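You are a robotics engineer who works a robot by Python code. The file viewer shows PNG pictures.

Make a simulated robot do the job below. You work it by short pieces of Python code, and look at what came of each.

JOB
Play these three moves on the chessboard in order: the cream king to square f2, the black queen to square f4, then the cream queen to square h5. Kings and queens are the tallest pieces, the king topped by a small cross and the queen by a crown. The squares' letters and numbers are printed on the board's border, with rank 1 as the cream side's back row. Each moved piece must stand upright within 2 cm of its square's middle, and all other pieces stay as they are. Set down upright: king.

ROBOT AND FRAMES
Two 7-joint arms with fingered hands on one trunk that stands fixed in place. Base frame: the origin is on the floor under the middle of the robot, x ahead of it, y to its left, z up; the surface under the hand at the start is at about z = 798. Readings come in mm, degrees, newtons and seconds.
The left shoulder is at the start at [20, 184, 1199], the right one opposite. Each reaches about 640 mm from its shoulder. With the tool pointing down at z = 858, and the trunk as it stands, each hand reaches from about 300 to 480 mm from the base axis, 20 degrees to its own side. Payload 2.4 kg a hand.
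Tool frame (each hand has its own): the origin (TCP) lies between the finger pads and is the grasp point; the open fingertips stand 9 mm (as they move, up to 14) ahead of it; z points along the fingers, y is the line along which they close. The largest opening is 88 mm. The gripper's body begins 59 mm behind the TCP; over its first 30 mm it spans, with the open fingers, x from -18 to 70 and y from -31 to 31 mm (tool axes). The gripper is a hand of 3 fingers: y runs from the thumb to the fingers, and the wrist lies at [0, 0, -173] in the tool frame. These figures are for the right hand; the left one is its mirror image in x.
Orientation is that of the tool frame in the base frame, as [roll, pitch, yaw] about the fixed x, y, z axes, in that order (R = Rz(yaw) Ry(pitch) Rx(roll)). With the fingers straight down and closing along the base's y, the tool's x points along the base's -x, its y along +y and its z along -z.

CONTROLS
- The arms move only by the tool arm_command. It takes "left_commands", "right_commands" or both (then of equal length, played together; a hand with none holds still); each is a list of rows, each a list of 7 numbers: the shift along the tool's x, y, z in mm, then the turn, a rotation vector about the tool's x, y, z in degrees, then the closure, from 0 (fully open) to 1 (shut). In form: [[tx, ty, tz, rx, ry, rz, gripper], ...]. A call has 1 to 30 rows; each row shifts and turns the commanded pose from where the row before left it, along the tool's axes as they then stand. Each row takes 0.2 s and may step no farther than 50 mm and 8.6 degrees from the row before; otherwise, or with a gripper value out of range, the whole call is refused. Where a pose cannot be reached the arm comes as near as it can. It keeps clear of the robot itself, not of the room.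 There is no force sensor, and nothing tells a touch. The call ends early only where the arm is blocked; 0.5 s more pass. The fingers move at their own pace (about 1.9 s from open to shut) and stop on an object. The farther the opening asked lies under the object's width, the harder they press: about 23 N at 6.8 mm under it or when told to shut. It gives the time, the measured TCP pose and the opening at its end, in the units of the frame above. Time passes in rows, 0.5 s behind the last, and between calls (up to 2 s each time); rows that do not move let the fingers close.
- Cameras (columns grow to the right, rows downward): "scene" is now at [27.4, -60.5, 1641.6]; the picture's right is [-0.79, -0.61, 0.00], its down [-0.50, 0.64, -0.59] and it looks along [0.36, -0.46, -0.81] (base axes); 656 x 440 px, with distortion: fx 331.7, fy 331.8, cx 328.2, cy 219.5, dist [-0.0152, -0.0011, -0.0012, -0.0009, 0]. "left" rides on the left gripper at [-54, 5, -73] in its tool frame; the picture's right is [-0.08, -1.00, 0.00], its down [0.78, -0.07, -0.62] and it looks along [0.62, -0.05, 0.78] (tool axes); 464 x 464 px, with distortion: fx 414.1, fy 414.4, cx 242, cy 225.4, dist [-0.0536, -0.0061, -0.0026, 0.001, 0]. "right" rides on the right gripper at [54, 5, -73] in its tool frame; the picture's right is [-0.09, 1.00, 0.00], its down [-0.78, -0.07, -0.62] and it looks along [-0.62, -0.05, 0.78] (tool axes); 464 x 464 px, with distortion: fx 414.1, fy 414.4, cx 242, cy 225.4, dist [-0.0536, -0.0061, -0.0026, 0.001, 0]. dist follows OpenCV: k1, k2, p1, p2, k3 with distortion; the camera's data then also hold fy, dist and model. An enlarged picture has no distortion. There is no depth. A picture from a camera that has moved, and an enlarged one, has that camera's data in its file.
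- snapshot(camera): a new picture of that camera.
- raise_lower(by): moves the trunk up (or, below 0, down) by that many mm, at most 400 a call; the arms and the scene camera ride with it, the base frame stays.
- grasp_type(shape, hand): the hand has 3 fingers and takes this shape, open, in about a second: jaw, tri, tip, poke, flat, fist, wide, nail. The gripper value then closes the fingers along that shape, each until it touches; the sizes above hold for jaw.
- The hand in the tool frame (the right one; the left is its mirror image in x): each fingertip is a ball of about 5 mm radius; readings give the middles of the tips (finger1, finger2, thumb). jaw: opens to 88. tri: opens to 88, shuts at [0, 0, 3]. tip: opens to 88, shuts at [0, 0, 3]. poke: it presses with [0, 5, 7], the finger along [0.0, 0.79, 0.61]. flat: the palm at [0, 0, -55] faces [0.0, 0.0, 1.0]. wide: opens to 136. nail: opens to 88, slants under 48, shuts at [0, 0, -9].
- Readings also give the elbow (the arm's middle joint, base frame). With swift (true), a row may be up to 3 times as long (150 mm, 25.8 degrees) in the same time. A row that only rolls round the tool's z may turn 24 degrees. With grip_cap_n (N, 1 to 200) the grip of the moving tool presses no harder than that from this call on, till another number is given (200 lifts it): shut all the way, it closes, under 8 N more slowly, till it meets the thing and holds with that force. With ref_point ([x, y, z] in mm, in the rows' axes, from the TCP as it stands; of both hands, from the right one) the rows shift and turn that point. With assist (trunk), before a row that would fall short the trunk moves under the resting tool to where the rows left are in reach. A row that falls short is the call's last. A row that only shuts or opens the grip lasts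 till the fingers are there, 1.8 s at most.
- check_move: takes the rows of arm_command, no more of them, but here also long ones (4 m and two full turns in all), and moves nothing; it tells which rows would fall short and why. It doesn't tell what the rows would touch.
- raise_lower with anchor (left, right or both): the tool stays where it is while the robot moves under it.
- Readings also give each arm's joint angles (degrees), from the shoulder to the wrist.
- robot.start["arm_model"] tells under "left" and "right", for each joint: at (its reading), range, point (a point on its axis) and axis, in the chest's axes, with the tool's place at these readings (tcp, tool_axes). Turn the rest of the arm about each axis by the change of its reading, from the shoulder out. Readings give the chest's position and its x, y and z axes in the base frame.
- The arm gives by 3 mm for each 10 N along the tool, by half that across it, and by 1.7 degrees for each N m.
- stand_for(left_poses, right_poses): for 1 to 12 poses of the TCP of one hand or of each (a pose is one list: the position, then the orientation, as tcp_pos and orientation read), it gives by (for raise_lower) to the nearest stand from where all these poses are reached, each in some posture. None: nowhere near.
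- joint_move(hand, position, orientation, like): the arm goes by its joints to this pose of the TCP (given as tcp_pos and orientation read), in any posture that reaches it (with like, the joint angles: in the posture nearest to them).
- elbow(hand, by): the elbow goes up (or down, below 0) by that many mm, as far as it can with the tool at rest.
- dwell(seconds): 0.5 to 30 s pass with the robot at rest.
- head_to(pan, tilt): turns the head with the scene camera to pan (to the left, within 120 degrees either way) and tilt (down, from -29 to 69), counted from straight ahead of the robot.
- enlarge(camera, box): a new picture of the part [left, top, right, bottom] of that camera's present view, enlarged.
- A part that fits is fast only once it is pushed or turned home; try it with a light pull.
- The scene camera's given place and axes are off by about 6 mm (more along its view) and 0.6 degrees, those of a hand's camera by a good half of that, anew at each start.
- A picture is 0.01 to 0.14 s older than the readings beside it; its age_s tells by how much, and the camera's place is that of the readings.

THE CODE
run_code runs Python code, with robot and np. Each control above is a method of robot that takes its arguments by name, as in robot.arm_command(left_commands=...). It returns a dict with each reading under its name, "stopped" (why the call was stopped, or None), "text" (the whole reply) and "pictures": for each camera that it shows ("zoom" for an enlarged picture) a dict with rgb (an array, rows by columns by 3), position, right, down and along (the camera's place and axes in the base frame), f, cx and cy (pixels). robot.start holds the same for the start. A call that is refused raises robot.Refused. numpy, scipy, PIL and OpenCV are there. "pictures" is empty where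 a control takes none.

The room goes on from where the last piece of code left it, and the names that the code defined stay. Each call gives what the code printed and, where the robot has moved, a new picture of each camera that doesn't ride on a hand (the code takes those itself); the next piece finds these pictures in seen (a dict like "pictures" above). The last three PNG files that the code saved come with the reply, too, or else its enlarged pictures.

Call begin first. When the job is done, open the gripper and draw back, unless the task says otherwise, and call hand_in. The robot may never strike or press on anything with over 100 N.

Request:
begin()

```text
The code runs in /workdir/runs/start0.
clock: 0.0
left_tcp_pos: [275.5, -15.2, 1053.4]
left_orientation: [-180.0, 0.0, -179.9]
left_opening: 88.0
left_shape: jaw
left_fingertips: [[-7.8, 49.1, 2.7], [7.5, 49.4, 2.8], [-0.1, -49.6, 3.4]]
left_joint angles: [116.3, 7.7, 69.1, 103.8, 112.9, 68.8, -3.1]
left_elbow: [238.1, 190.3, 1296.0]
right_tcp_pos: [222.3, -289.1, 1052.2]
right_orientation: [-180.0, 0.0, 179.9]
right_opening: 88.0
right_shape: jaw
right_fingertips: [[8.4, 48.4, 4.4], [-8.6, 49.7, 4.4], [0.0, -50.4, 2.6]]
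right_joint angles: [169.4, 27.5, -17.9, 133.7, -42.3, -33.9, -77.3]
right_elbow: [84.1, -301.8, 1401.3]
trunk travel left (down, up): [-412.0, 418.0]
chest position: [-0.5, 0.1, 1198.3]
chest axes: [[1.0, 0.0002, -0.0002], [-0.0002, 1.0, 0.0001], [0.0002, -0.0001, 1.0]]
head pan, tilt: [-52.1, 54.1]
at 0 s; pictures: scene
```

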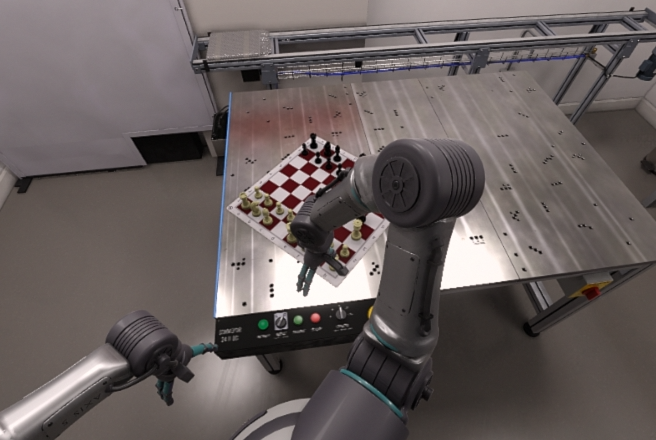

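```python
print(robot.start.keys())
print(robot.start['arm_model'])
for k,v in robot.start['pictures'].items():
    print(k,{a:b for a,b in v.items() if a!='rgb'})
r=robot.enlarge(camera='scene',box=[215,120,415,300])
print(r['text'])
from PIL import Image
Image.fromarray(r['pictures']['zoom']['rgb']).save('z.png')
print({a:b for a,b in r['pictures']['zoom'].items() if a!='rgb'})
r=robot.snapshot(camera='right')
Image.fromarray(r['pictures']['right']['rgb']).save('r.png')
print(r['text'])
print({a:b for a,b in r['pictures']['right'].items() if a!='rgb'})
```

```text
dict_keys(['stopped', 'text', 'clock', 'left_tcp_pos', 'left_orientation', 'left_opening', 'left_shape', 'left_fingertips', 'left_joint angles', 'left_elbow', 'right_tcp_pos', 'right_orientation', 'right_opening', 'right_shape', 'right_fingertips', 'right_joint angles', 'right_elbow', 'trunk travel left (down, up)', 'chest position', 'chest axes', 'head pan, tilt', 'pictures', 'arm_model'])
{'left': {'at': [116.34, 7.73, 69.09, 103.81, 112.92, 68.82, -3.06], 'range': [[-66.0, 170.0], [-23.0, 147.0], [-147.0, 147.0], [2.0, 144.0], [-164.0, 164.0], [-115.0, 115.0], [-172.0, 172.0]], 'point': [[19.7, 123.3, 0.2], [19.7, 184.4, 0.2], [83.5, 194.1, 31.8], [239.2, 192.4, 98.5], [267.1, 124.2, 82.5], [274.8, -15.5, 28.3], [274.9, -15.5, -26.7]], 'axis': [[0.0, -1.0, 0.0001], [-0.4439, 0.0001, 0.8961], [-0.8879, -0.1346, -0.4399], [0.3716, 0.3536, -0.8584], [-0.0513, 0.931, 0.3613], [0.9985, 0.0546, 0.0011], [-0.0011, -0.0002, 1.0]], 'slides': [False, False, False, False, False, False, False], 'tcp': [275.0, -15.5, -144.8], 'tool_axes': [[-1.0, -0.0012, -0.0011], [-0.0012, 1.0, 0.0002], [0.0011, 0.0002, -1.0]]}, 'right': {'at': [169.41, 27.47, -17.89, 133.74, -42.3, -33.91, -77.29], 'range': [[-66.0, 170.0], [-23.0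, 147.0], [-147.0, 147.0], [2.0, 144.0], [-164.0, 164.0], [-115.0, 115.0], [-172.0, 172.0]], 'point': [[19.7, -123.1, 0.2], [19.7, -184.2, 0.3], [31.4, -217.3, 62.8], [82.5, -301.7, 200.7], [140.5, -306.7, 152.9], [222.3, -288.4, 28.3], [222.3, -288.4, -26.7]], 'axis': [[0.0, -1.0, 0.0001], [0.983, 0.0, -0.1835], [0.1628, -0.4612, 0.8722], [0.3825, 0.8444, 0.3751], [0.5445, 0.122, -0.8298], [0.2195, -0.9756, 0.0006], [0.0003, -0.0006, -1.0]], 'slides': [False, False, False, False, False, False, False], 'tcp': [222.3, -288.5, -144.8], 'tool_axes': [[-1.0, 0.0004, -0.0003], [0.0004, 1.0, -0.0006], [0.0003, -0.0006, -1.0]]}}
scene {'position': array([  27.4,  -60.5, 1641.6]), 'right': array([-7.886e-01, -6.150e-01,  1.000e-04]), 'down': array([-0.4981,  0.6387, -0.5865]), 'along': array([ 0.3606, -0.4625, -0.81  ]), 'f': 331.7, 'cx': 328.2, 'cy': 219.5, 'fy': 331.8, 'dist': array([-0.0152, -0.0011, -0.0012, -0.0009,  0.    ]), 'model': 'radial', 'age_s': 0.016}
right {'position': array([ 169.2, -284. , 1125.8]), 'right': array([ 8.440e-02,  9.964e-01, -4.000e-04]), 'down': array([ 0.7817, -0.066 ,  0.6203]), 'along': array([ 0.618 , -0.0527, -0.7844]), 'f': 414.1, 'cx': 242.0, 'cy': 225.4, 'fy': 414.4, 'dist': array([-0.0536, -0.0061, -0.0026,  0.001 ,  0.    ]), 'model': 'radial', 'age_s': 0.017}
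left {'position': array([ 329.5,  -11.1, 1127. ]), 'right': array([ 8.470e-02, -9.964e-01, -4.000e-04]), 'down': array([-0.7819, -0.0668,  0.6198]), 'along': array([-0.6176, -0.0522, -0.7847]), 'f': 414.1, 'cx': 242.0, 'cy': 225.4, 'fy': 414.4, 'dist': array([-0.0536, -0.0061, -0.0026,  0.001 ,  0.    ]), 'model': 'radial', 'age_s': 0.025}
2.46 times; it has an f, cx and cy of its own
{'position': array([  27.4,  -60.5, 1641.6]), 'right': array([-7.886e-01, -6.150e-01,  1.000e-04]), 'down': array([-0.4981,  0.6387, -0.5865]), 'along': array([ 0.3606, -0.4625, -0.81  ]), 'f': 816.0, 'cx': 360.3, 'cy': 244.9, 'age_s': 0.016}
taken
{'position': array([ 169.2, -284. , 1125.8]), 'right': array([ 8.440e-02,  9.964e-01, -4.000e-04]), 'down': array([ 0.7817, -0.066 ,  0.6203]), 'along': array([ 0.618 , -0.0527, -0.7844]), 'f': 414.1, 'cx': 242.0, 'cy': 225.4, 'fy': 414.4, 'dist': array([-0.0536, -0.0061, -0.0026,  0.001 ,  0.    ]), 'model': 'radial', 'age_s': 0.017}
at 0 s; pictures: z.png, r.png
```

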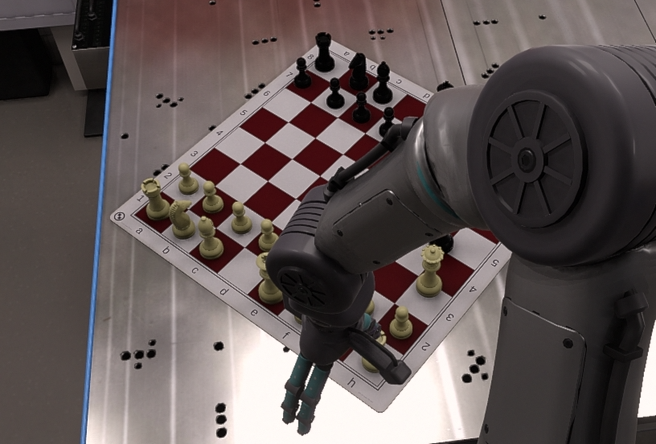

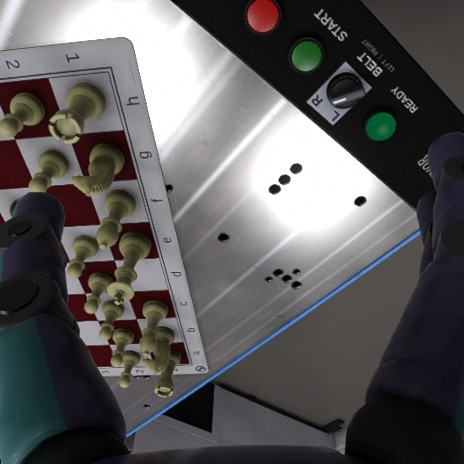

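```python
import cv2
from scipy.spatial.transform import Rotation as Rot
np.set_printoptions(precision=1,suppress=True,linewidth=150)
def ray(p,u,v):
    if 'dist' in p:
        K=np.array([[p['f'],0,p['cx']],[0,p.get('fy',p['f']),p['cy']],[0,0,1.]])
        x,y=cv2.undistortPoints(np.array([[[u,v]]],float),K,np.array(p['dist'],float))[0,0]
    else:
        x=(u-p['cx'])/p['f'];y=(v-p['cy'])/p['f']
    d=x*p['right']+y*p['down']+p['along']
    return d/np.linalg.norm(d)
def hit(p,u,v,z=798):
    d=ray(p,u,v);return p['position']+d*(z-p['position'][2])/d[2]
def proj(p,X):
    X=np.atleast_2d(X)-p['position']
    c=np.stack([X@p['right'],X@p['down'],X@p['along']],1)
    K=np.array([[p['f'],0,p['cx']],[0,p.get('fy',p['f']),p['cy']],[0,0,1.]])
    return cv2.projectPoints(c,np.zeros(3),np.zeros(3),K,np.array(p.get('dist',np.zeros(5)),float))[0][:,0]
def save(p,name,s=1):
    im=Image.fromarray(p['rgb'])
    if s!=1: im=im.resize((int(im.width*s),int(im.height*s)),Image.LANCZOS)
    im.save(name)
z0=robot.enlarge(camera='scene',box=[215,120,415,300])['pictures']['zoom']
for n,uv in dict(a1=(110,217),h1=(382,413),a8=(335,38)).items(): print(n,hit(z0,*uv))
pr=robot.start['pictures']['right']
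for n,uv in dict(a1=(212,375),h1=(132,37)).items(): print(n,hit(pr,*uv))
```

```text
a1 [ 689.  -376.3  798. ]
h1 [ 242.2 -375.2  798. ]
a8 [ 679.7 -832.8  798. ]
a1 [ 696.1 -372.   798. ]
h1 [ 241.3 -373.2  798. ]
at 0 s; pictures: 004_zoom.png
```

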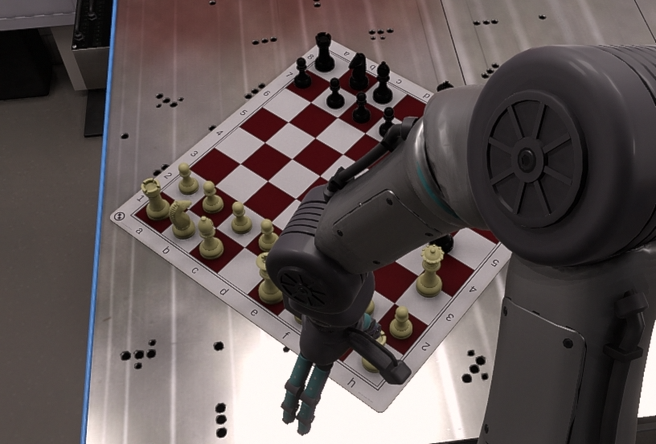

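```python
S=dict(robot.start)
def upd(r):
    for k,v in r.items():
        if k not in('pictures',): S[k]=v
    return r
def Rof(o): return Rot.from_euler('xyz',o,degrees=True).as_matrix()
def eul(R): return Rot.from_matrix(R).as_euler('xyz',degrees=True)
def cur(h='right'): return np.array(S[h+'_tcp_pos'],float),Rof(S[h+'_orientation'])
G={'right':0.0,'left':0.0}
def mkrows(p0,R0,p1,R1,g,step=40,astep=8):
    rv=Rot.from_matrix(R0.T@R1).as_rotvec()
    n=int(max(1,np.ceil(np.linalg.norm(p1-p0)/step),np.ceil(np.degrees(np.linalg.norm(rv))/astep)))
    rows=[];R=R0.copy()
    for i in range(n):
        t=R.T@((p1-p0)/n)
        rows.append([*map(float,t),*map(float,np.degrees(rv/n)),float(g)])
        R=R@Rot.from_rotvec(rv/n).as_matrix()
    return rows
def show(h='right'):
    print(h,'pos',S[h+'_tcp_pos'],'ori',S[h+'_orientation'],'open',S[h+'_opening'],'J',S[h+'_joint angles'],'elbow',S[h+'_elbow'],'chest',S['chest position'],'stopped',S['stopped'])
def go(p1,R1=None,h='right',g=None,step=40,astep=8,check=False,**kw):
    p0,R0=cur(h)
    if R1 is None:R1=R0
    if g is None:g=G[h]
    rows=mkrows(p0,R0,np.array(p1,float),R1,g,step,astep)
    if check:
        r=robot.check_move(**{h+'_commands':rows});print(r['text']);return r
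    G[h]=g
    for i in range(0,len(rows),30):
        r=upd(robot.arm_command(**{h+'_commands':rows[i:i+30]},**kw))
        if r['stopped']:break
    show(h);return r
ps=robot.start['pictures']['scene']
for uv in [(215,318),(230,92),(378,300),(655,265),(520,72)]: print(uv,hit(ps,*uv))
go([60,-430,1060],check=True)
go([30,-480,1060],check=True)
```

```text
(215, 318) [ 440.3 -113.3  798. ]
(230, 92) [1162.3 -819.8  798. ]
(378, 300) [ 134.3 -414.5  798. ]
(655, 265) [-447.4 -996.7  798. ]
(520, 72) [  217.4 -1767.3   798. ]
right hand would fall short: row 6 (row 6: joint 1, 7 at its end (1 is at the shoulder); short by 31.0 mm and 0.0 degrees; another posture of the arm reaches the last pose; with assist the robot looks for a place from which the rows are in reach)
right fingertips at the last pose, as now bent (base frame): [[53.0, -381.0, 1057.0], [69.0, -381.0, 1057.0], [60.0, -480.0, 1058.0]]
right hand would fall short: row 6, 7 (row 6: joint 1, 7 at its end (1 is at the shoulder); short by 31.0 mm and 1.0 degrees; another posture of the arm reaches the last pose; with assist the robot looks for a place from which the rows are in reach)
right fingertips at the last pose, as now bent (base frame): [[23.0, -431.0, 1057.0], [39.0, -431.0, 1057.0], [31.0, -530.0, 1058.0]]
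at 0 s; pictures: scene
```

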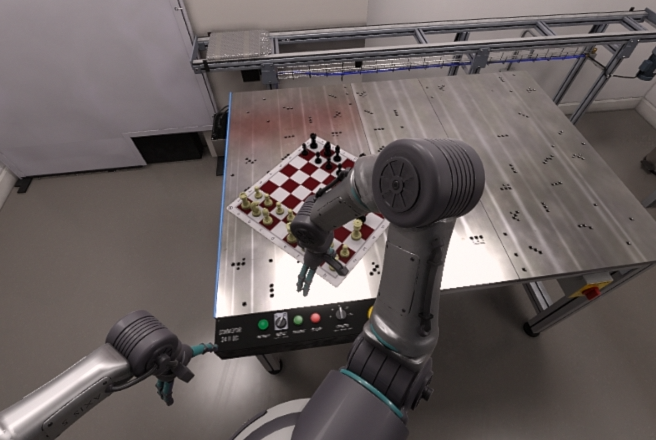

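```python
from scipy.optimize import least_squares
AM=robot.start['arm_model']['right']
at=np.array(AM['at']);rng=np.array(AM['range']);PT=np.array(AM['point']);AX=np.array(AM['axis']);AX/=np.linalg.norm(AX,axis=1)[:,None]
T0=np.array(AM['tcp']);RT0=np.array(AM['tool_axes']).T
def fk(q,chest=None):
    if chest is None: chest=np.array(S['chest position'])
    R=np.eye(3);t=np.zeros(3);pts=[]
    for i in range(7):
        pts.append(R@PT[i]+t+chest)
        Ri=Rot.from_rotvec(AX[i]*np.radians(q[i]-at[i])).as_matrix()
        t=R@(PT[i]-Ri@PT[i])+t;R=R@Ri
    return R@T0+t+chest,R@RT0,np.array(pts)
def ik(p,R,q0,chest=None,w=0.01):
    def f(q):
        a,b,_=fk(q,chest)
        return np.r_[a-p,3*np.degrees(Rot.from_matrix(b.T@R).as_rotvec()),w*(q-q0)]
    s=least_squares(f,np.clip(q0,rng[:,0]+3.1,rng[:,1]-3.1),bounds=(rng[:,0]+3,rng[:,1]-3))
    return s.x,np.linalg.norm(s.fun[:6])
def Rdown(yaw): # yaw 180 is start
    return Rof([180,0,yaw])
rs=np.random.RandomState(0)
def sols(p,R,n=15,chest=None):
    out=[]
    for i in range(n):
        q0=rs.uniform(rng[:,0],rng[:,1]);q,e=ik(np.array(p,float),R,q0,chest,w=0.001)
        if e<1: out.append(q)
    return out
for p in ([60,-430,1060],[392,-575,860]):
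  for yaw in (180,90):
    print(p,yaw)
    for q in sols(p,Rdown(yaw),10): print('  ',q,fk(q)[2][3])
```

```text
[60, -430, 1060] 180
   [108.1 138.4  95.3 127.3  89.6 112.   78.2] [-135.1 -362.4 1150.6]
   [147.1  18.4 -85.9 127.3  49.3 -43.6 144.5] [ 139.5 -284.5 1381.3]
   [ 92.4  20.6 -98.7 127.3 -96.6  94.8 -58.4] [ 233.6 -292.7 1211.5]
   [ 129.2   17.8  -90.3  127.3 -115.1   58.9  -48.1] [ 189.3 -282.3 1337.6]
   [  75.3   23.5 -101.6  127.3  -89.6  112.   -59.3] [ 222.9 -303.1 1150.6]
[60, -430, 1060] 90
   [167.   20.5 -81.6 127.3  19.  -32.  -98.2] [  71.3 -292.2 1407.2]
   [ 65.3 144.  102.9 127.3 104.7  76.5 163.8] [-140.5 -345.3 1278.3]
   [ 65.3 144.  102.9 127.3 104.7  76.5 163.8] [-140.5 -345.3 1278.3]
   [ 65.3 144.  102.9 127.3 104.7  76.5 163.8] [-140.5 -345.3 1278.3]
   [ 65.3 144.  102.8 127.3 -75.3 -76.4 -16.2] [-140.5 -345.3 1278.4]
[392, -575, 860] 180
[392, -575, 860] 90
at 0 s; pictures: none, as the robot has not moved
```

```python
qn=np.array(S['right_joint angles'])
for p in ([0,-560,1060],[-50,-540,1060]):
  for yaw in (180,135,90):
    q,e=ik(np.array(p,float),Rdown(yaw),qn)
    print(p,yaw,q,round(e,1),fk(q)[2][3])
    go(p,Rdown(yaw),check=True)
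print(np.linalg.norm(fk(at)[2][5]-fk(at)[2][1]))
q=at.copy();q[3]=2;P=fk(q)[2];print(np.linalg.norm(P[5]-P[1]))
for a in (5,10,20,30,40,50):
    q[3]=a;P=fk(q)[2];print(a,np.linalg.norm(P[5]-P[1]))
```

```text
[0, -560, 1060] 180 [ 167.    44.4  -84.8   85.    -1.8  -49.5 -169. ] 40.5 [  55.8 -370.1 1346.8]
right hand would fall short: row 6, 7, 8, 9 (row 6: joint 1, 7 at its end (1 is at the shoulder); short by 9.0 mm and 0.0 degrees; another posture of the arm reaches the last pose; with assist the robot looks for a place from which the rows are in reach)
right fingertips at the last pose, as now bent (base frame): [[-8.0, -511.0, 1058.0], [8.0, -511.0, 1058.0], [1.0, -610.0, 1059.0]]
[0, -560, 1060] 135 [ 167.    45.7  -96.3   83.6   21.8  -53.9 -152.8] 0.0 [  49.8 -373.6 1343.7]
every row is in reach
right fingertips at the last pose, as now bent (base frame): [[30.0, -519.0, 1058.0], [41.0, -531.0, 1058.0], [-35.0, -595.0, 1059.0]]
[0, -560, 1060] 90 [ 167.    45.8  -96.3   83.6   21.8  -53.9 -107.8] 0.0 [  49.8 -373.6 1343.7]
every row is in reach
right fingertips at the last pose, as now bent (base frame): [[50.0, -552.0, 1057.0], [50.0, -568.0, 1057.0], [-49.0, -560.0, 1058.0]]
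[-50, -540, 1060] 180 [ 167.    41.1  -90.5   95.5   -4.7  -41.3 -169. ] 59.7 [  55.6 -361.1 1357.5]
right hand would fall short: row 6, 7, 8, 9, 10 (row 6: joint 1, 7 at its end (1 is at the shoulder); short by 32.0 mm and 0.0 degrees; another posture of the arm reaches the last pose; with assist the robot looks for a place from which the rows are in reach)
right fingertips at the last pose, as now bent (base frame): [[-57.0, -491.0, 1058.0], [-41.0, -491.0, 1058.0], [-49.0, -590.0, 1059.0]]
[-50, -540, 1060] 135 [ 167.    45.8 -107.7   89.3   31.9  -53.9 -168.7] 0.0 [  44.9 -373.1 1345.3]
every row is in reach
right fingertips at the last pose, as now bent (base frame): [[-20.0, -500.0, 1058.0], [-9.0, -511.0, 1058.0], [-85.0, -575.0, 1059.0]]
[-50, -540, 1060] 90 [ 167.    45.8 -107.8   89.3   31.9  -53.9 -123.7] 0.0 [  44.9 -373.1 1345.3]
every row is in reach
right fingertips at the last pose, as now bent (base frame): [[0.0, -532.0, 1057.0], [0.0, -548.0, 1057.0], [-99.0, -540.0, 1058.0]]
229.53953907769355
460.8653943484976
5 461.86998328080637
10 462.8417355270372
20 462.1460588144781
30 457.9387106253081
40 450.251866304563
50 439.14432562455573
at 0 s; pictures: scene
```

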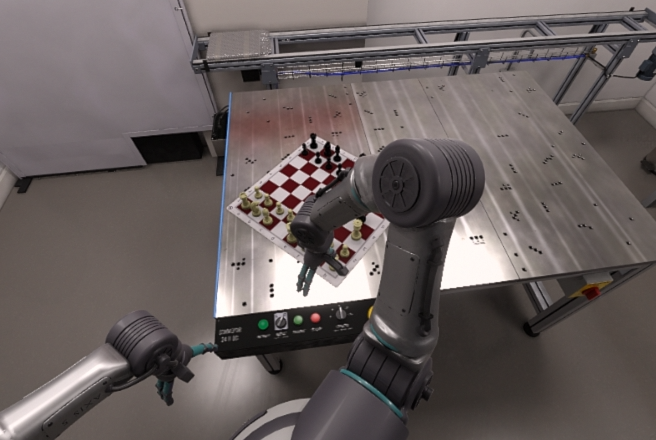

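```python
go([-30,-550,1060],Rdown(110))
robot.dwell(seconds=0.5)
sc1=robot.snapshot(camera='scene')['pictures']['scene']
z1=robot.enlarge(camera='scene',box=[215,120,435,300])['pictures']['zoom'];save(z1,'z.png',1.5)
```

```text
right pos [-31.3, -548.0, 1058.3] ori [179.8, -0.3, 110.1] open 88.0 J [162.4, 46.7, -104.1, 86.9, 33.8, -56.0, -141.8] elbow [59.7, -378.9, 1337.6] chest [-0.5, -1.5, 1196.6] stopped None
at 3 s; pictures: scene, z.png
```

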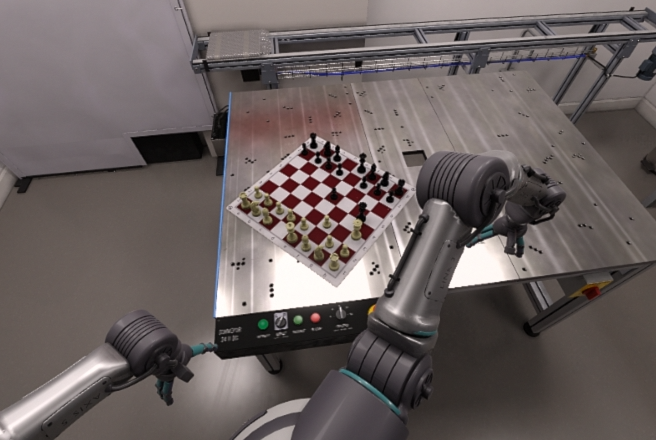

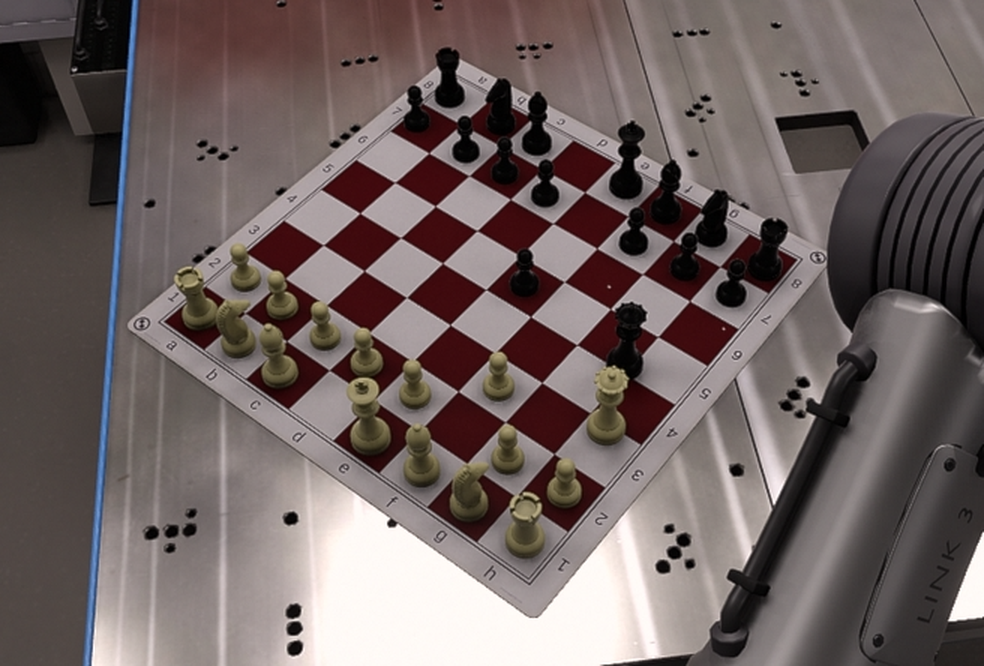

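```python
z2=robot.enlarge(camera='scene',box=[270,195,380,280])['pictures']['zoom'];save(z2,'z2.png',1.5)
z3=robot.enlarge(camera='scene',box=[310,155,420,240])['pictures']['zoom'];save(z3,'z3.png',1.5)
print(z2['rgb'].shape)
for uv in [(127,326),(535,619),(447,57),(838,255)]:
    print(hit(z1,uv[0]/1.5,uv[1]/1.5))
```

```text
(444, 656, 3)
[ 688.4 -375.1  798. ]
[ 242.4 -374.7  798. ]
[ 694.  -820.5  798. ]
[ 239.5 -828.9  798. ]
at 3 s; pictures: z2.png, z3.png
```

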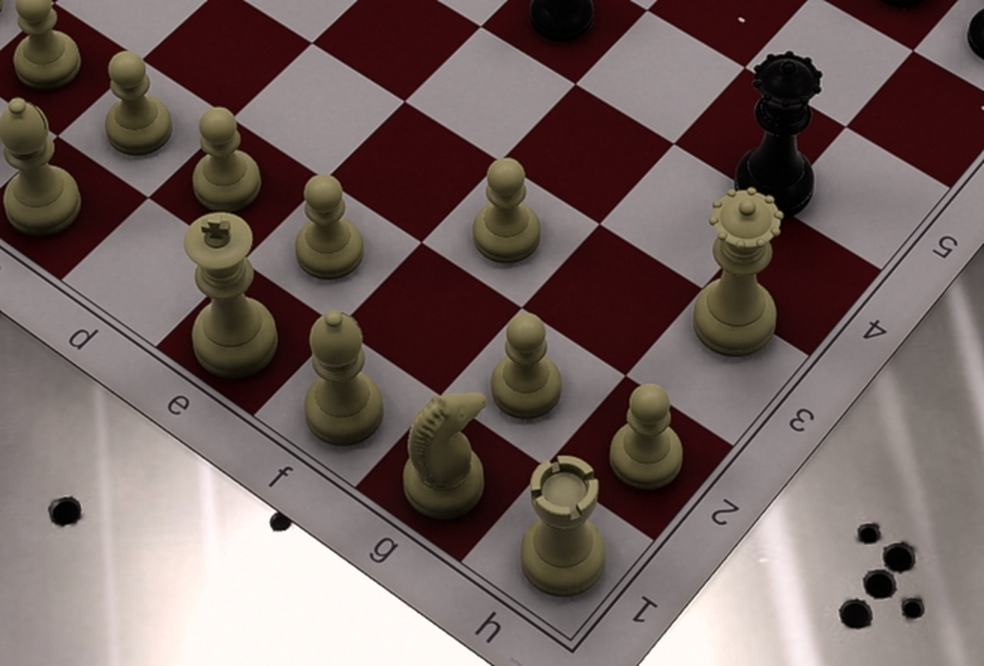

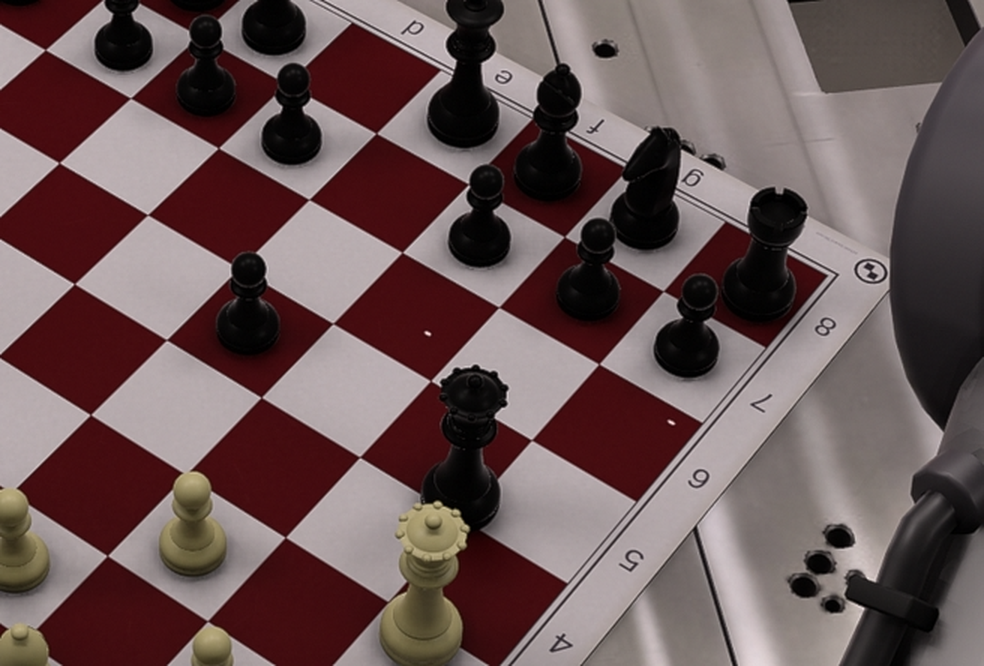

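```python
def sub(p,uv,w=5):
    g=cv2.cvtColor(p['rgb'],cv2.COLOR_RGB2GRAY)
    c=np.array(uv,np.float32).reshape(-1,1,2).copy()
    cv2.cornerSubPix(g,c,(w,w),(-1,-1),(3,40,0.001));return c[:,0]
C2={(5,2):(422,242),(6,2):(524,306),(7,2):(628,375),(6,3):(600,224),(6,4):(675,144),(5,4):(576,84),(4,3):(405,101),(3,3):(313,43),(7,5):(847,127),(3,1):(149,197),(6,1):(443,394),(7,6):(913,52)}
ij=np.array(list(C2));uv=sub(z2,(np.array(list(C2.values()))+.5)/1.5-.5)
W=np.array([hit(z2,*a) for a in uv])
A=np.c_[ij,np.ones(len(ij))]
B=np.linalg.lstsq(A,W,rcond=None)[0];print(B);print(A@B-W)
def sq(n): return np.array([ord(n[0])-97+.5,int(n[1])-.5,1])@B
for n in ['e1','f2','g5','f4','h3','h5']:print(n,sq(n))
def axisfit(p,base,top,zb=806):
    b=hit(p,*base,z=zb);d=ray(p,*top);t=((b-p['position'])[:2]@d[:2])/(d[:2]@d[:2]);T=p['position']+t*d
    return b,T
for n,b,t in [('K',(235,336),(215,225)),('Q',(735,315),(747,207)),('q',(774,178),(788,66)),('B',(344,405),(334,319)),('P',(506,230),(506,177)),('R',(563,555),(565,487))]:
    print(n,*axisfit(z2,np.array(b)/1.5,np.array(t)/1.5))
print('mm/px',np.linalg.norm(hit(z2,235/1.5,336/1.5)-z2['position'])/z2['f']/1.5)
```

```text
[[ -50.1    0.1    0. ]
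 [   0.1  -50.4   -0. ]
 [ 667.5 -398.4  798. ]]
[[-0.1 -0.   0. ]
 [-0.1  0.1  0. ]
 [ 0.   0.   0. ]
 [-0.   0.   0. ]
 [-0.1  0.1 -0. ]
 [-0.2  0.1 -0. ]
 [ 0.1 -0.  -0. ]
 [-0.  -0.1 -0. ]
 [ 0.1 -0.1 -0. ]
 [ 0.1  0.   0. ]
 [ 0.  -0.1  0. ]
 [ 0.1  0.  -0. ]]
e1 [ 442.  -423.4  798. ]
f2 [ 391.9 -473.7  798. ]
g5 [ 342.  -624.9  798. ]
f4 [ 392.  -574.5  798. ]
h3 [ 291.8 -524.   798. ]
h5 [ 291.9 -624.8  798. ]
K [ 441.7 -417.3  806. ] [ 442.2 -416.8  879.7]
Q [ 296.8 -542.4  806. ] [ 297.2 -542.1  877.1]
q [ 322.  -605.3  806. ] [ 322.4 -605.1  877.2]
B [ 389.1 -419.4  806. ] [ 389.4 -419.1  865. ]
P [ 390.6 -519.7  806. ] [ 390.5 -519.8  841.2]
R [ 286.2 -419.8  806. ] [ 286.3 -419.8  855.6]
mm/px 0.3879639209585645
at 3 s; pictures: none, as the robot has not moved
```

```python
a=robot.enlarge(camera='scene',box=[450,185,560,275])['pictures']['zoom'];save(a,'a.png',1.3)
a=robot.enlarge(camera='scene',box=[130,325,240,415])['pictures']['zoom'];save(a,'b.png',1.3)
a=robot.snapshot(camera='right')['pictures']['right'];save(a,'c.png',1.5)
```

```text
at 3 s; pictures: a.png, b.png, c.png
```

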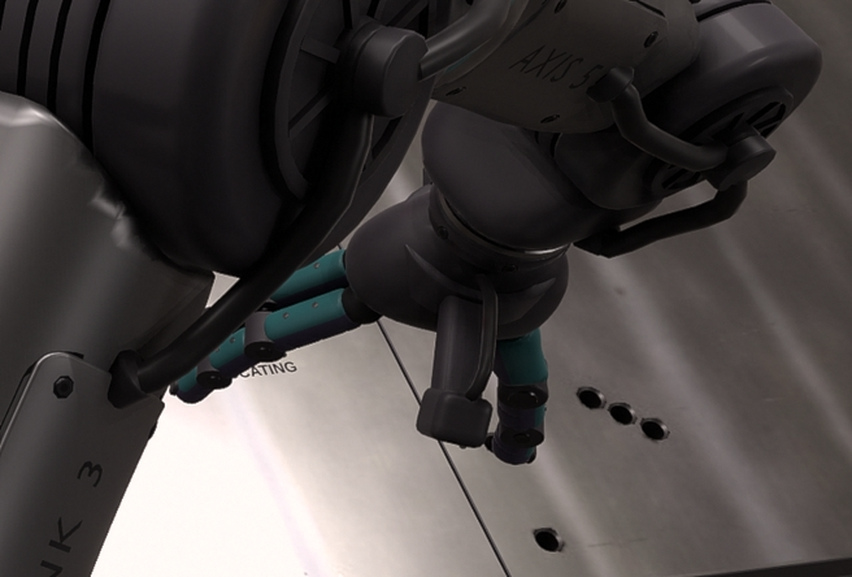

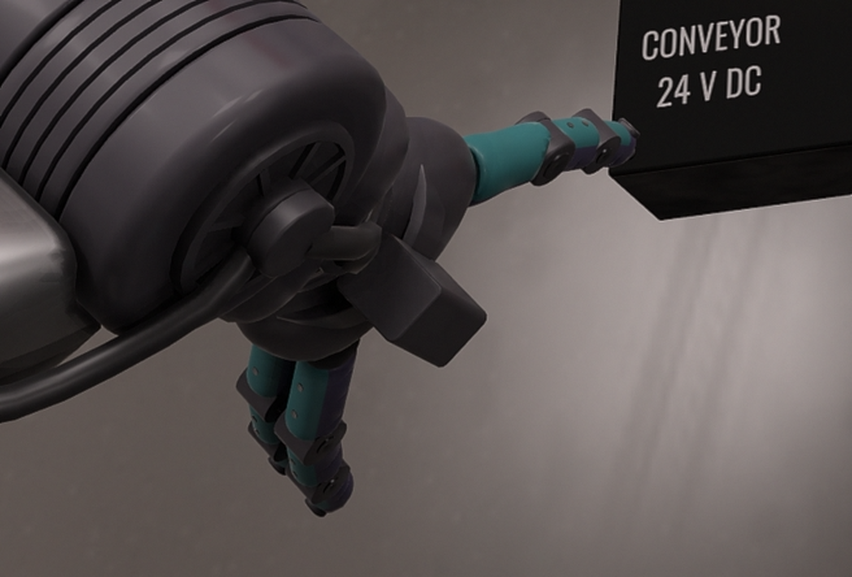

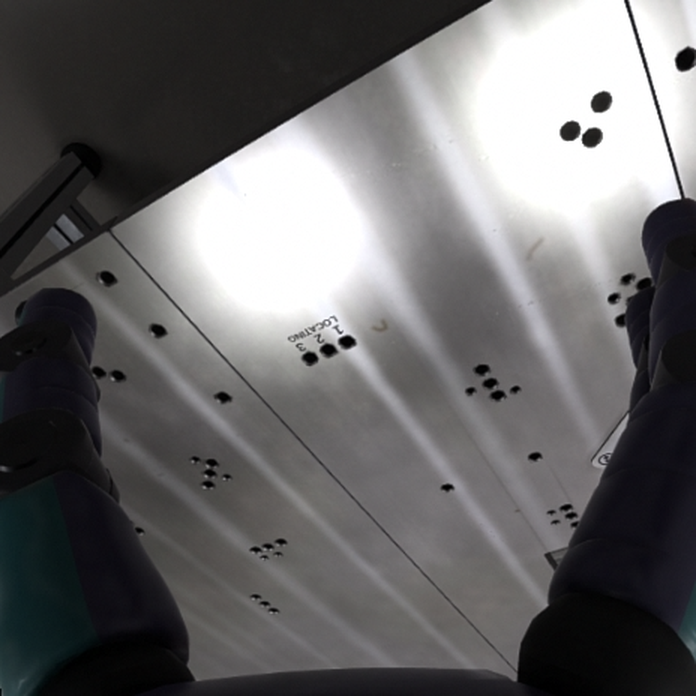

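```python
def grip(g,h='right',**kw):
    G[h]=g
    r=upd(robot.arm_command(**{h+'_commands':[[0,0,0,0,0,0,g]]},**kw));print(g,S[h+'_opening'],S[h+'_fingertips'],r['stopped']);return r
ims=[]
for sh in ['tri','tip','jaw']:
    upd(robot.grasp_type(shape=sh,hand='right'));print(sh)
    row=[]
    for g in (0.55,0.85):
        grip(g)
        row.append(robot.snapshot(camera='right')['pictures']['right']['rgb'])
    a=robot.enlarge(camera='scene',box=[460,195,550,265])['pictures']['zoom']['rgb']
    row.append(cv2.resize(a,(656*464//444,464)))
    ims.append(np.hstack(row))
im=np.vstack(ims);im=(255*(im/255.)**0.65).astype(np.uint8)
Image.fromarray(im).save('a.png')
```

```text
tri
0.55 39.8 [[7.9, 24.9, 3.9], [-7.3, 25.2, 4.2], [0.3, -25.9, 3.7]] None
0.85 12.0 [[7.8, 11.8, 3.2], [-8.2, 12.1, 2.8], [0.1, -12.4, 3.2]] None
tip
0.55 38.5 [[8.2, 23.7, 3.4], [-8.6, 24.1, 4.5], [0.5, -24.9, 3.4]] None
0.85 14.4 [[8.3, 11.4, 2.2], [-8.1, 10.4, 3.5], [0.7, -9.5, 1.9]] None
jaw
0.55 38.6 [[8.1, 24.3, 4.0], [-7.7, 23.6, 4.2], [-0.4, -26.3, 3.0]] None
0.85 11.7 [[8.2, 9.2, 2.8], [-7.8, 10.3, 3.1], [0.5, -9.6, 1.3]] None
at 15 s; pictures: scene, a.png
```

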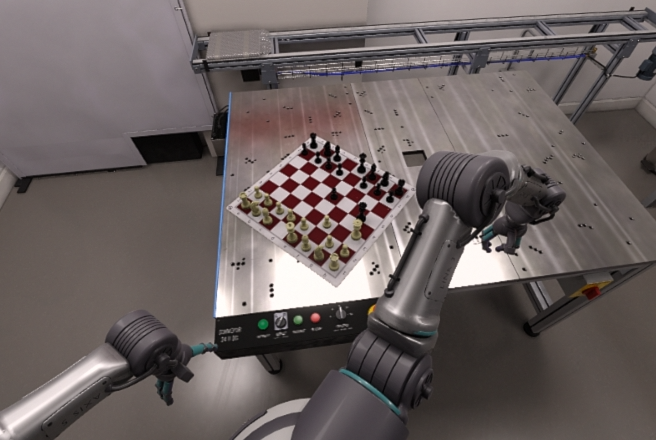

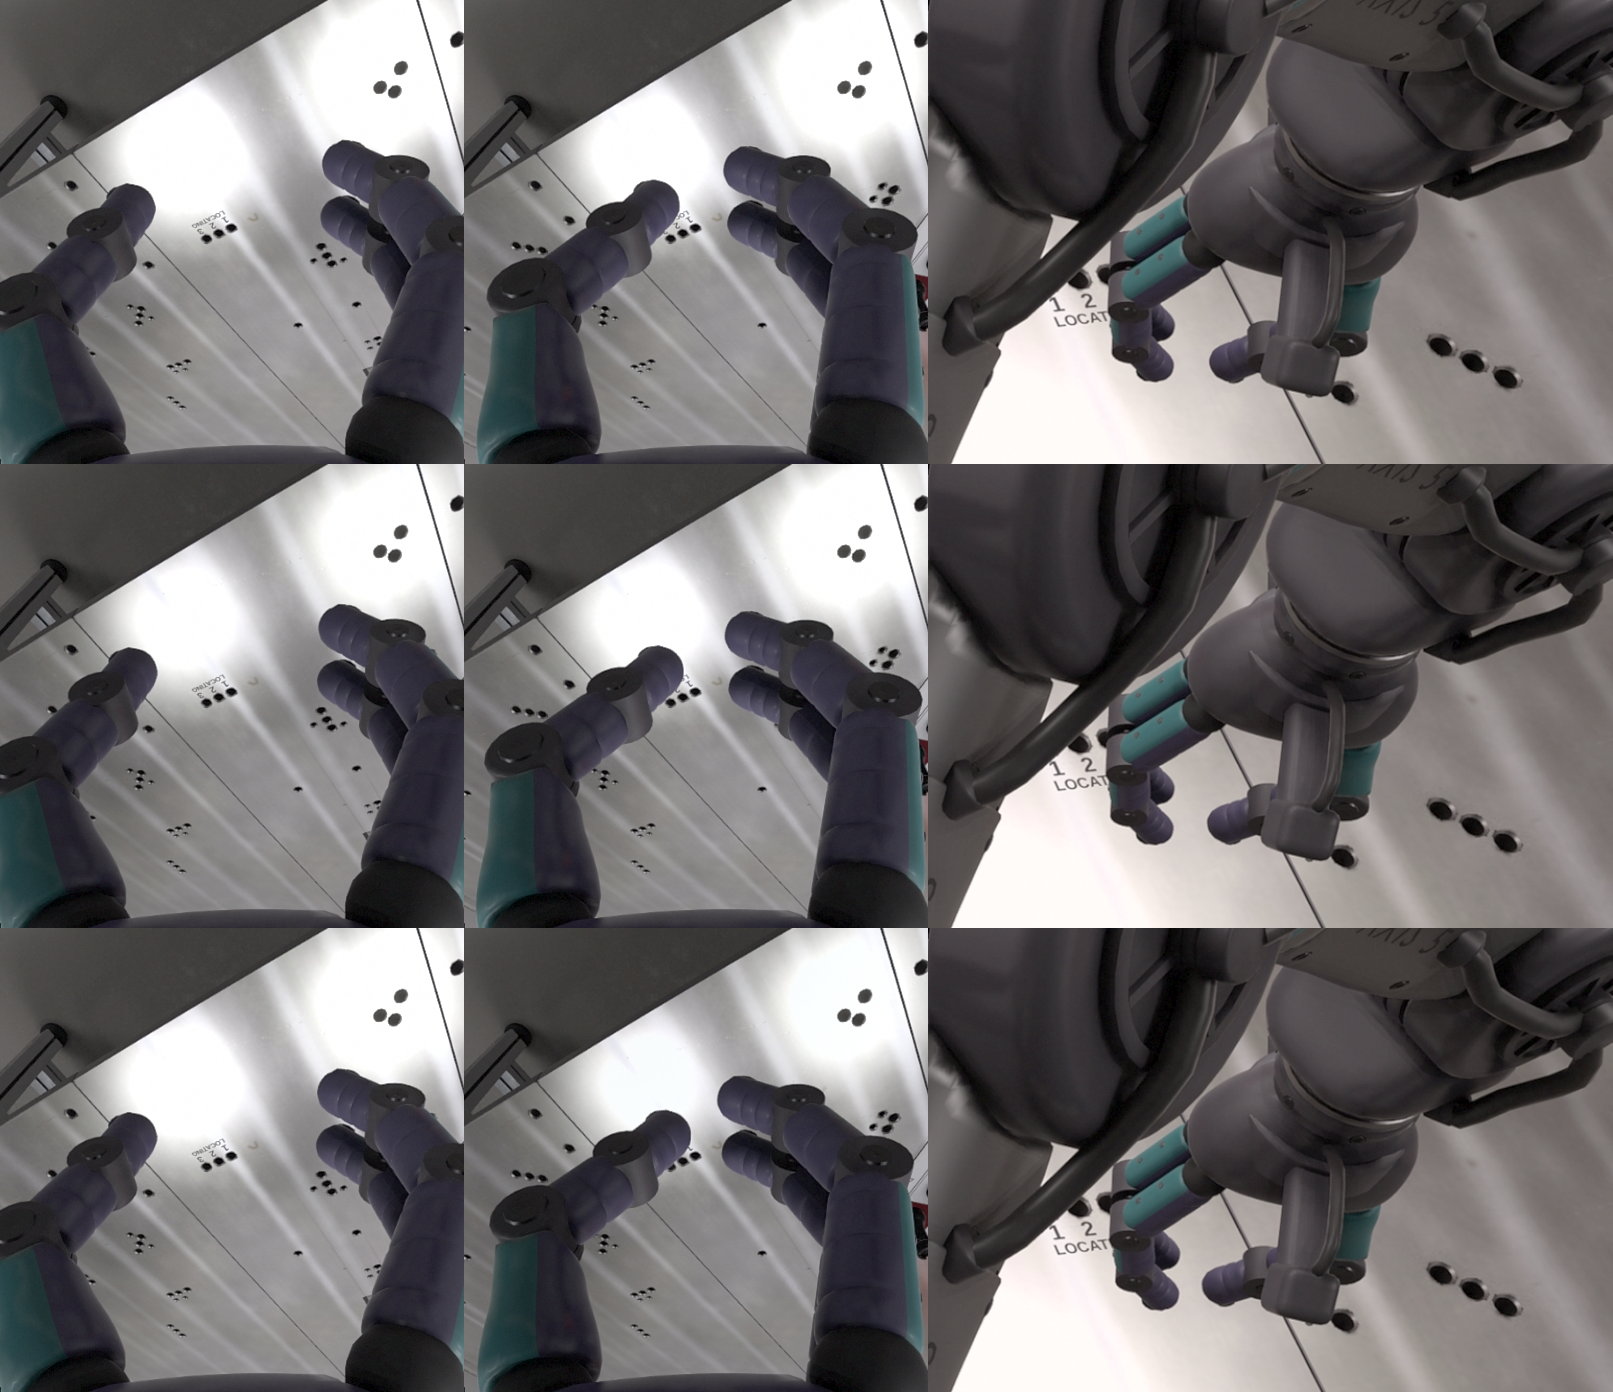

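```python
def Rt(az,t):
    az,t=np.radians([az,t]);u=np.array([np.cos(az),np.sin(az),0]);k=np.array([0,0,1.])
    z=u*np.sin(t)-k*np.cos(t);x=u*np.cos(t)+k*np.sin(t)
    return np.c_[x,np.cross(z,x),z]
def azof(p): return np.degrees(np.arctan2(p[1]+184,p[0]-20))
pts=dict(K=(442,-417),f2=(392,-474),q=(322,-605),f4=(392,-574),Q=(297,-542),h5=(292,-625))
for n,p in pts.items():
    print(n,round(azof(p),1),round(np.hypot(p[0]-20,p[1]+184)))
    for t in (10,15,20,22,24,26,28,30):
        poses=[[p[0],p[1],z,*map(float,eul(Rt(azof(p),t)))] for z in (848,930)]
        r=robot.stand_for(right_poses=poses)
        print('   ',t,r['text'][:150].replace('\n',' | '))
        if r.get('by') is not None: break
ch=np.array([0,0,1040.])
for q in sols([392,-574,850],Rt(-46,29),14,ch): print(q,fk(q,ch)[2][3])
```

```text
K -28.9 482
    10 by: None
    15 by: None
    20 by: -100.0
f2 -37.9 472
    10 by: None
    15 by: -100.0
q -54.3 518
    10 by: None
    15 by: None
    20 by: None
    22 by: None
    24 by: None
    26 by: None
    28 by: None
    30 by: -200.0
f4 -46.4 539
    10 by: None
    15 by: None
    20 by: None
    22 by: None
    24 by: None
    26 by: None
    28 by: None
    30 by: None
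Q -52.3 453
    10 by: -100.0
h5 -58.3 518
    10 by: None
    15 by: None
    20 by: None
    22 by: None
    24 by: None
    26 by: None
    28 by: None
    30 by: -200.0
[ 102.9   40.9  -26.8   32.  -156.4   40.6  -98.4] [ 193.7 -349.7 1056.1]
[  77.6   61.2  103.9   31.9 -104.8  -58.9  109. ] [ 155.5 -381.6 1017. ]
[ 96.8  59.1  51.   32.  111.6  48.4 -71.8] [ 161.1 -378.9 1040.6]
[ 77.4  61.2 104.6  32.   74.8  59.  -71. ] [ 155.4 -381.6 1016.7]
[  96.6   34.8  -51.8   32.  -120.9   46.2 -107.6] [ 205.1 -337.7 1045.5]
[  79.6   31.   -98.8   32.   -64.4   62.1 -108.6] [ 209.  -329.7 1009.5]
[ 73.2  60.4 116.2  32.   67.3  61.3 -71.9] [ 155.7 -380.7 1011.3]
[ 97.1  59.   50.2  32.  112.3  48.2 -71.9] [ 161.3 -378.8 1041. ]
[ 90.6  60.8  69.5  32.  -82.2 -52.1 109.5] [ 157.8 -381.2 1032.5]
at 15 s; pictures: scene
```

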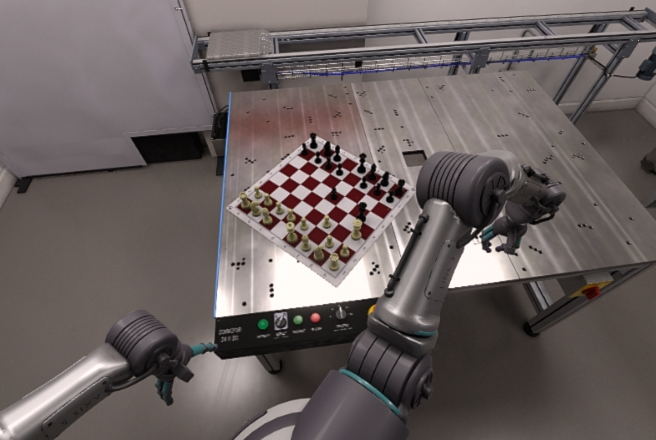

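```python
grip(0.0)
go([200,-520,1130],Rt(10,10),check=True)
go([330,-480,1140],Rt(-45,25),check=True)
q,e=ik(np.array([330,-480,1140.]),Rt(-45,25),np.array([120,35,-50,50,40,-50,70.]));print(q,e,fk(q)[2][3])
```

```text
0.0 87.8 [[8.1, 49.1, 4.9], [-8.0, 49.6, 3.7], [-0.4, -50.4, 3.1]] None
every row is in reach
right fingertips at the last pose, as now bent (base frame): [[219.0, -569.0, 1131.0], [203.0, -572.0, 1128.0], [194.0, -473.0, 1130.0]]
every row is in reach
right fingertips at the last pose, as now bent (base frame): [[303.0, -523.0, 1143.0], [293.0, -513.0, 1136.0], [368.0, -448.0, 1140.0]]
[142.3   9.7 -54.2  87.6  39.2 -41.1  64.5] 0.003681621303619113 [ 173.5 -246.9 1371.4]
at 17 s; pictures: scene
```

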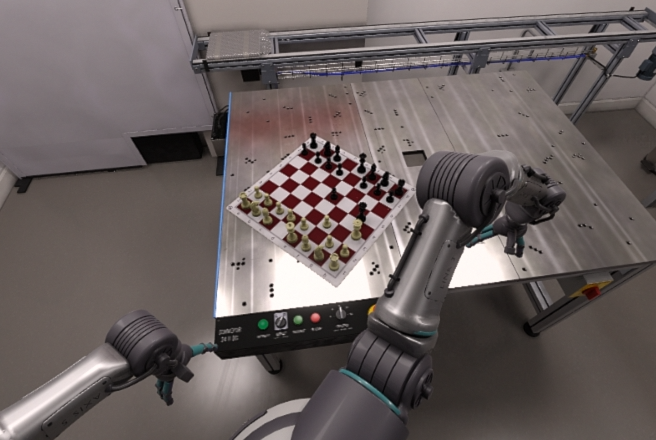

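```python
go([200,-520,1130],Rt(10,10))
go([330,-480,1150],Rt(-45,25))
r=upd(robot.raise_lower(by=-160));print(r['text'])
h1=robot.snapshot(camera='right')['pictures']['right'];save(h1,'a.png',2)
```

```text
right pos [201.1, -522.2, 1131.9] ori [180.0, -9.6, 9.9] open 87.9 J [127.6, 24.2, -87.4, 78.7, 61.7, -83.3, -19.8] elbow [184.7, -307.9, 1325.0] chest [-0.0, -1.2, 1198.4] stopped None
right pos [331.6, -480.2, 1152.2] ori [179.9, -25.6, -45.2] open 87.9 J [116.6, -0.5, -86.0, 86.7, 80.4, -68.7, 46.9] elbow [233.9, -208.3, 1303.4] chest [-0.4, 0.2, 1196.9] stopped None
clock: 24.6
left_tcp_pos: [274.7, -15.2, 894.4]
left_orientation: [-180.0, 0.0, -179.9]
left_opening: 88.0
left_shape: jaw
left_fingertips: [[-7.8, 49.1, 2.7], [7.5, 49.4, 2.8], [-0.1, -49.6, 3.4]]
left_joint angles: [116.1, 7.7, 68.9, 103.9, 112.5, 68.5, -2.9]
left_elbow: [239.5, 191.9, 1136.1]
right_tcp_pos: [331.6, -479.4, 991.5]
right_orientation: [179.9, -25.6, -45.1]
right_opening: 87.9
right_shape: jaw
right_fingertips: [[8.1, 49.1, 4.9], [-8.0, 49.6, 3.7], [-0.4, -50.4, 3.1]]
right_joint angles: [115.3, -0.6, -86.8, 87.1, 82.0, -69.4, 46.2]
right_elbow: [238.9, -209.2, 1139.8]
trunk travel left (down, up): [-252.0, 578.0]
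chest position: [-0.1, -1.0, 1041.1]
chest axes: [[1.0, 0.0, -0.0002], [0.0, 1.0, 0.0001], [0.0002, -0.0001, 1.0]]
head pan, tilt: [-52.1, 54.1]
at 25 s; pictures: scene, a.png
```

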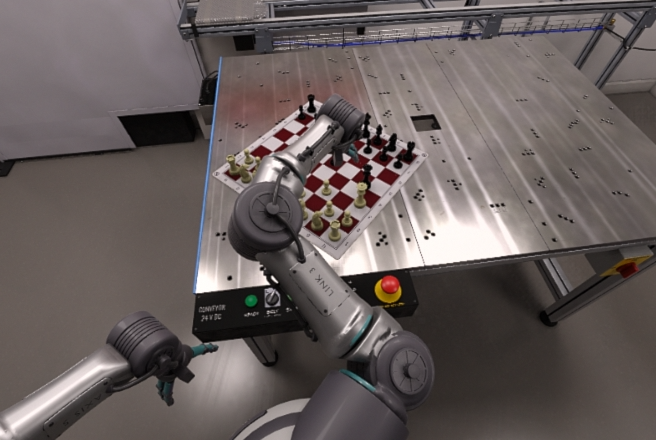

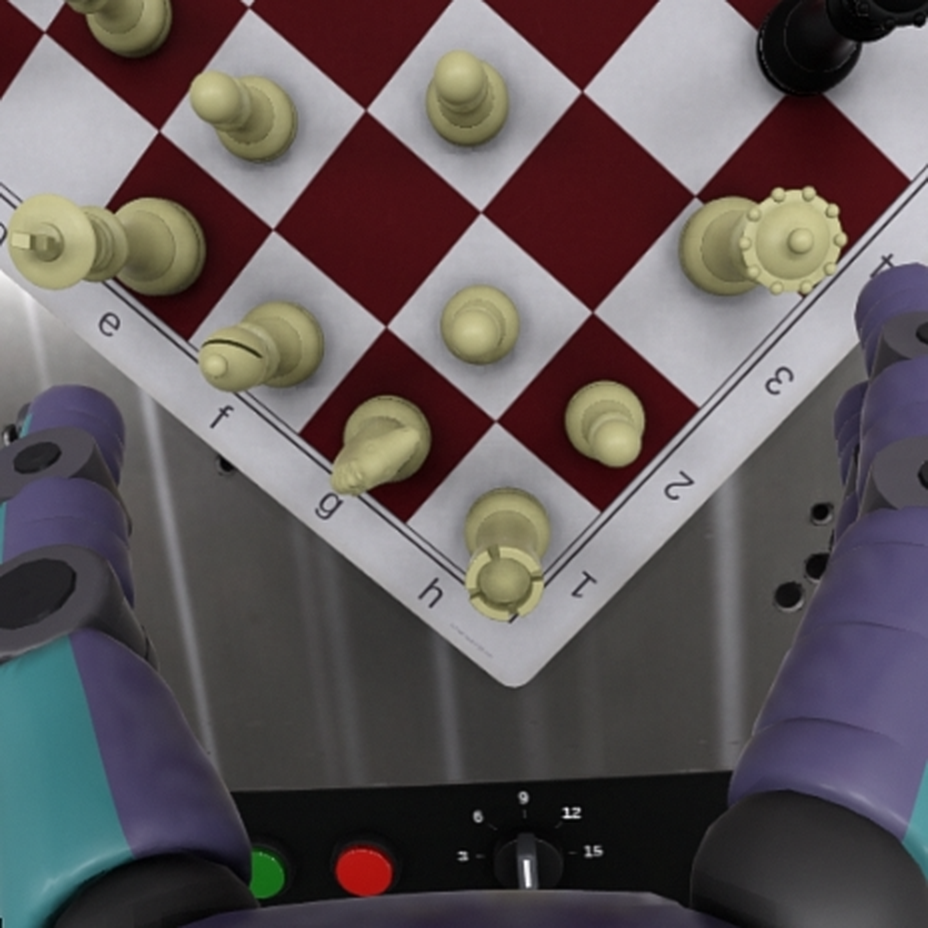

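```python
def Kof(p): return np.array([[p['f'],0,p['cx']],[0,p.get('fy',p['f']),p['cy']],[0,0,1.]])
def Rc(p): 
    M=np.c_[p['right'],p['down'],p['along']];U,_,V=np.linalg.svd(M);return U@V
SQ=50.0
def bw(i,j,z=0): return np.array([667.2-SQ*i,-398.6-SQ*j,798.+z])   # nominal board frame
def corners(p,w=5,tol=9):
    g=cv2.cvtColor(p['rgb'],cv2.COLOR_RGB2GRAY).astype(np.float32);H,Wd=g.shape
    out=[]
    for i in range(1,8):
        for j in range(1,8):
            X=bw(i,j)
            if (X-p['position'])@p['along']<30: continue
            d=X-p['position']
            if d@p['along']/np.linalg.norm(d)<0.65: continue
            u=proj(p,X)[0]
            if not(8<u[0]<Wd-8 and 8<u[1]<H-8):continue
            offs=np.array([proj(p,X+np.array([a,b,0]))[0]-u for s in (2.5,4.5) for a,b in((-s,-s),(s,s),(-s,s),(s,-s))])
            sg=np.array([1,1,-1,-1]*2)*(1 if (i+j)%2 else -1)
            best=None
            for du in range(-tol,tol+1):
                for dv in range(-tol,tol+1):
                    q=np.round(u+[du,dv]+offs).astype(int)
                    if q.min()<0 or q[:,0].max()>=Wd or q[:,1].max()>=H: continue
                    v=g[q[:,1],q[:,0]];sc=v[sg>0].min()-v[sg<0].max()+0.2*(v@sg)/4
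                    if best is None or sc>best[0]:best=(sc,u+[du,dv],v[sg>0].min()-v[sg<0].max())
            if best is None or best[2]<35:continue
            c=sub(p,[best[1]],w+2)[0];c=sub(p,[c],w-1)[0]
            out.append((X,c))
    return np.array([o[0] for o in out]),np.array([o[1] for o in out],float)
def pnp(p,w=5,tol=9,verbose=True,XU=None):
    X,U=corners(p,w,tol) if XU is None else XU
    R0=Rc(p)
    def mk(x):
        R=R0@Rot.from_rotvec(np.radians(x[3:])).as_matrix();q=dict(p);q.update(position=p['position']+x[:3],right=R[:,0],down=R[:,1],along=R[:,2]);return q
    s=least_squares(lambda x:np.r_[(proj(mk(x),X)-U).ravel(),x[:3]*0.02,x[3:]*0.1],np.zeros(6),loss='soft_l1',f_scale=0.3)
    q=mk(s.x);e=np.linalg.norm(proj(q,X)-U,axis=1)
    if verbose: print('n',len(X),'dpos',s.x[:3],'drot',np.round(s.x[3:],2).tolist(),'err med %.2f max %.2f'%(np.median(e),e.max()))
    q['X']=X[e<1];q['U']=U[e<1];return q
h1c=pnp(h1)
for n,p,ts in [('K',pts['K'],(8,10,12,14)),('f2',pts['f2'],(6,8,10,12)),('q',pts['q'],(20,22,24,26)),('f4',pts['f4'],(26,28,30,32)),('h5',pts['h5'],(20,22,24))]:
    for t in ts:
        print(n,t,end=' ')
        p0,R0=cur();R1=Rt(azof(p),t)
        rows=mkrows(p0,R0,np.array([*p,930.]),R1,0)+mkrows(np.array([*p,930.]),R1,np.array([*p,848.]),R1,0)
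        print(robot.check_move(right_commands=rows)['text'].split('\n')[0][:170])
```

```text
n 8 dpos [4.7 2.2 2.3] drot [0.26, -0.43, -0.29] err med 0.07 max 0.09
K 8 every row is in reach
K 10 every row is in reach
K 12 every row is in reach
K 14 every row is in reach
f2 6 every row is in reach
f2 8 every row is in reach
f2 10 every row is in reach
f2 12 every row is in reach
q 20 every row is in reach
q 22 every row is in reach
q 24 every row is in reach
q 26 every row is in reach
f4 26 every row is in reach
f4 28 every row is in reach
f4 30 every row is in reach
f4 32 every row is in reach
h5 20 every row is in reach
h5 22 every row is in reach
h5 24 every row is in reach
at 25 s; pictures: scene
```

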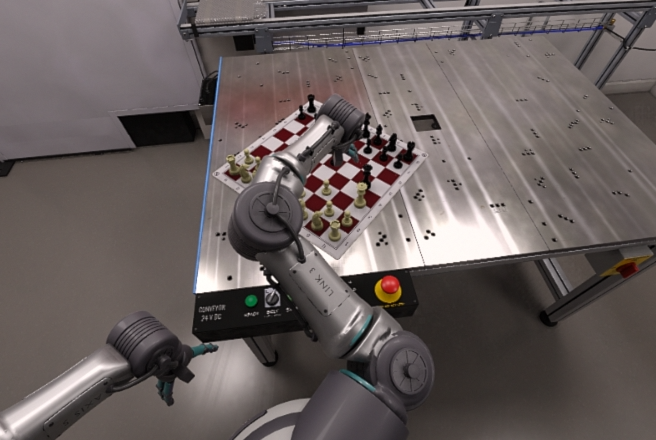

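```python
go([300,-40,960],Rt(-140,10),h='left',check=True)
go([370,-150,945],Rt(-88,35),h='left',check=True)
```

```text
every row is in reach
left fingertips at the last pose, as now bent (base frame): [[275.0, 2.0, 955.0], [263.0, -8.0, 957.0], [332.0, -79.0, 956.0]]
every row is in reach
left fingertips at the last pose, as now bent (base frame): [[321.0, -147.0, 937.0], [322.0, -160.0, 946.0], [421.0, -150.0, 942.0]]
at 25 s; pictures: scene
```

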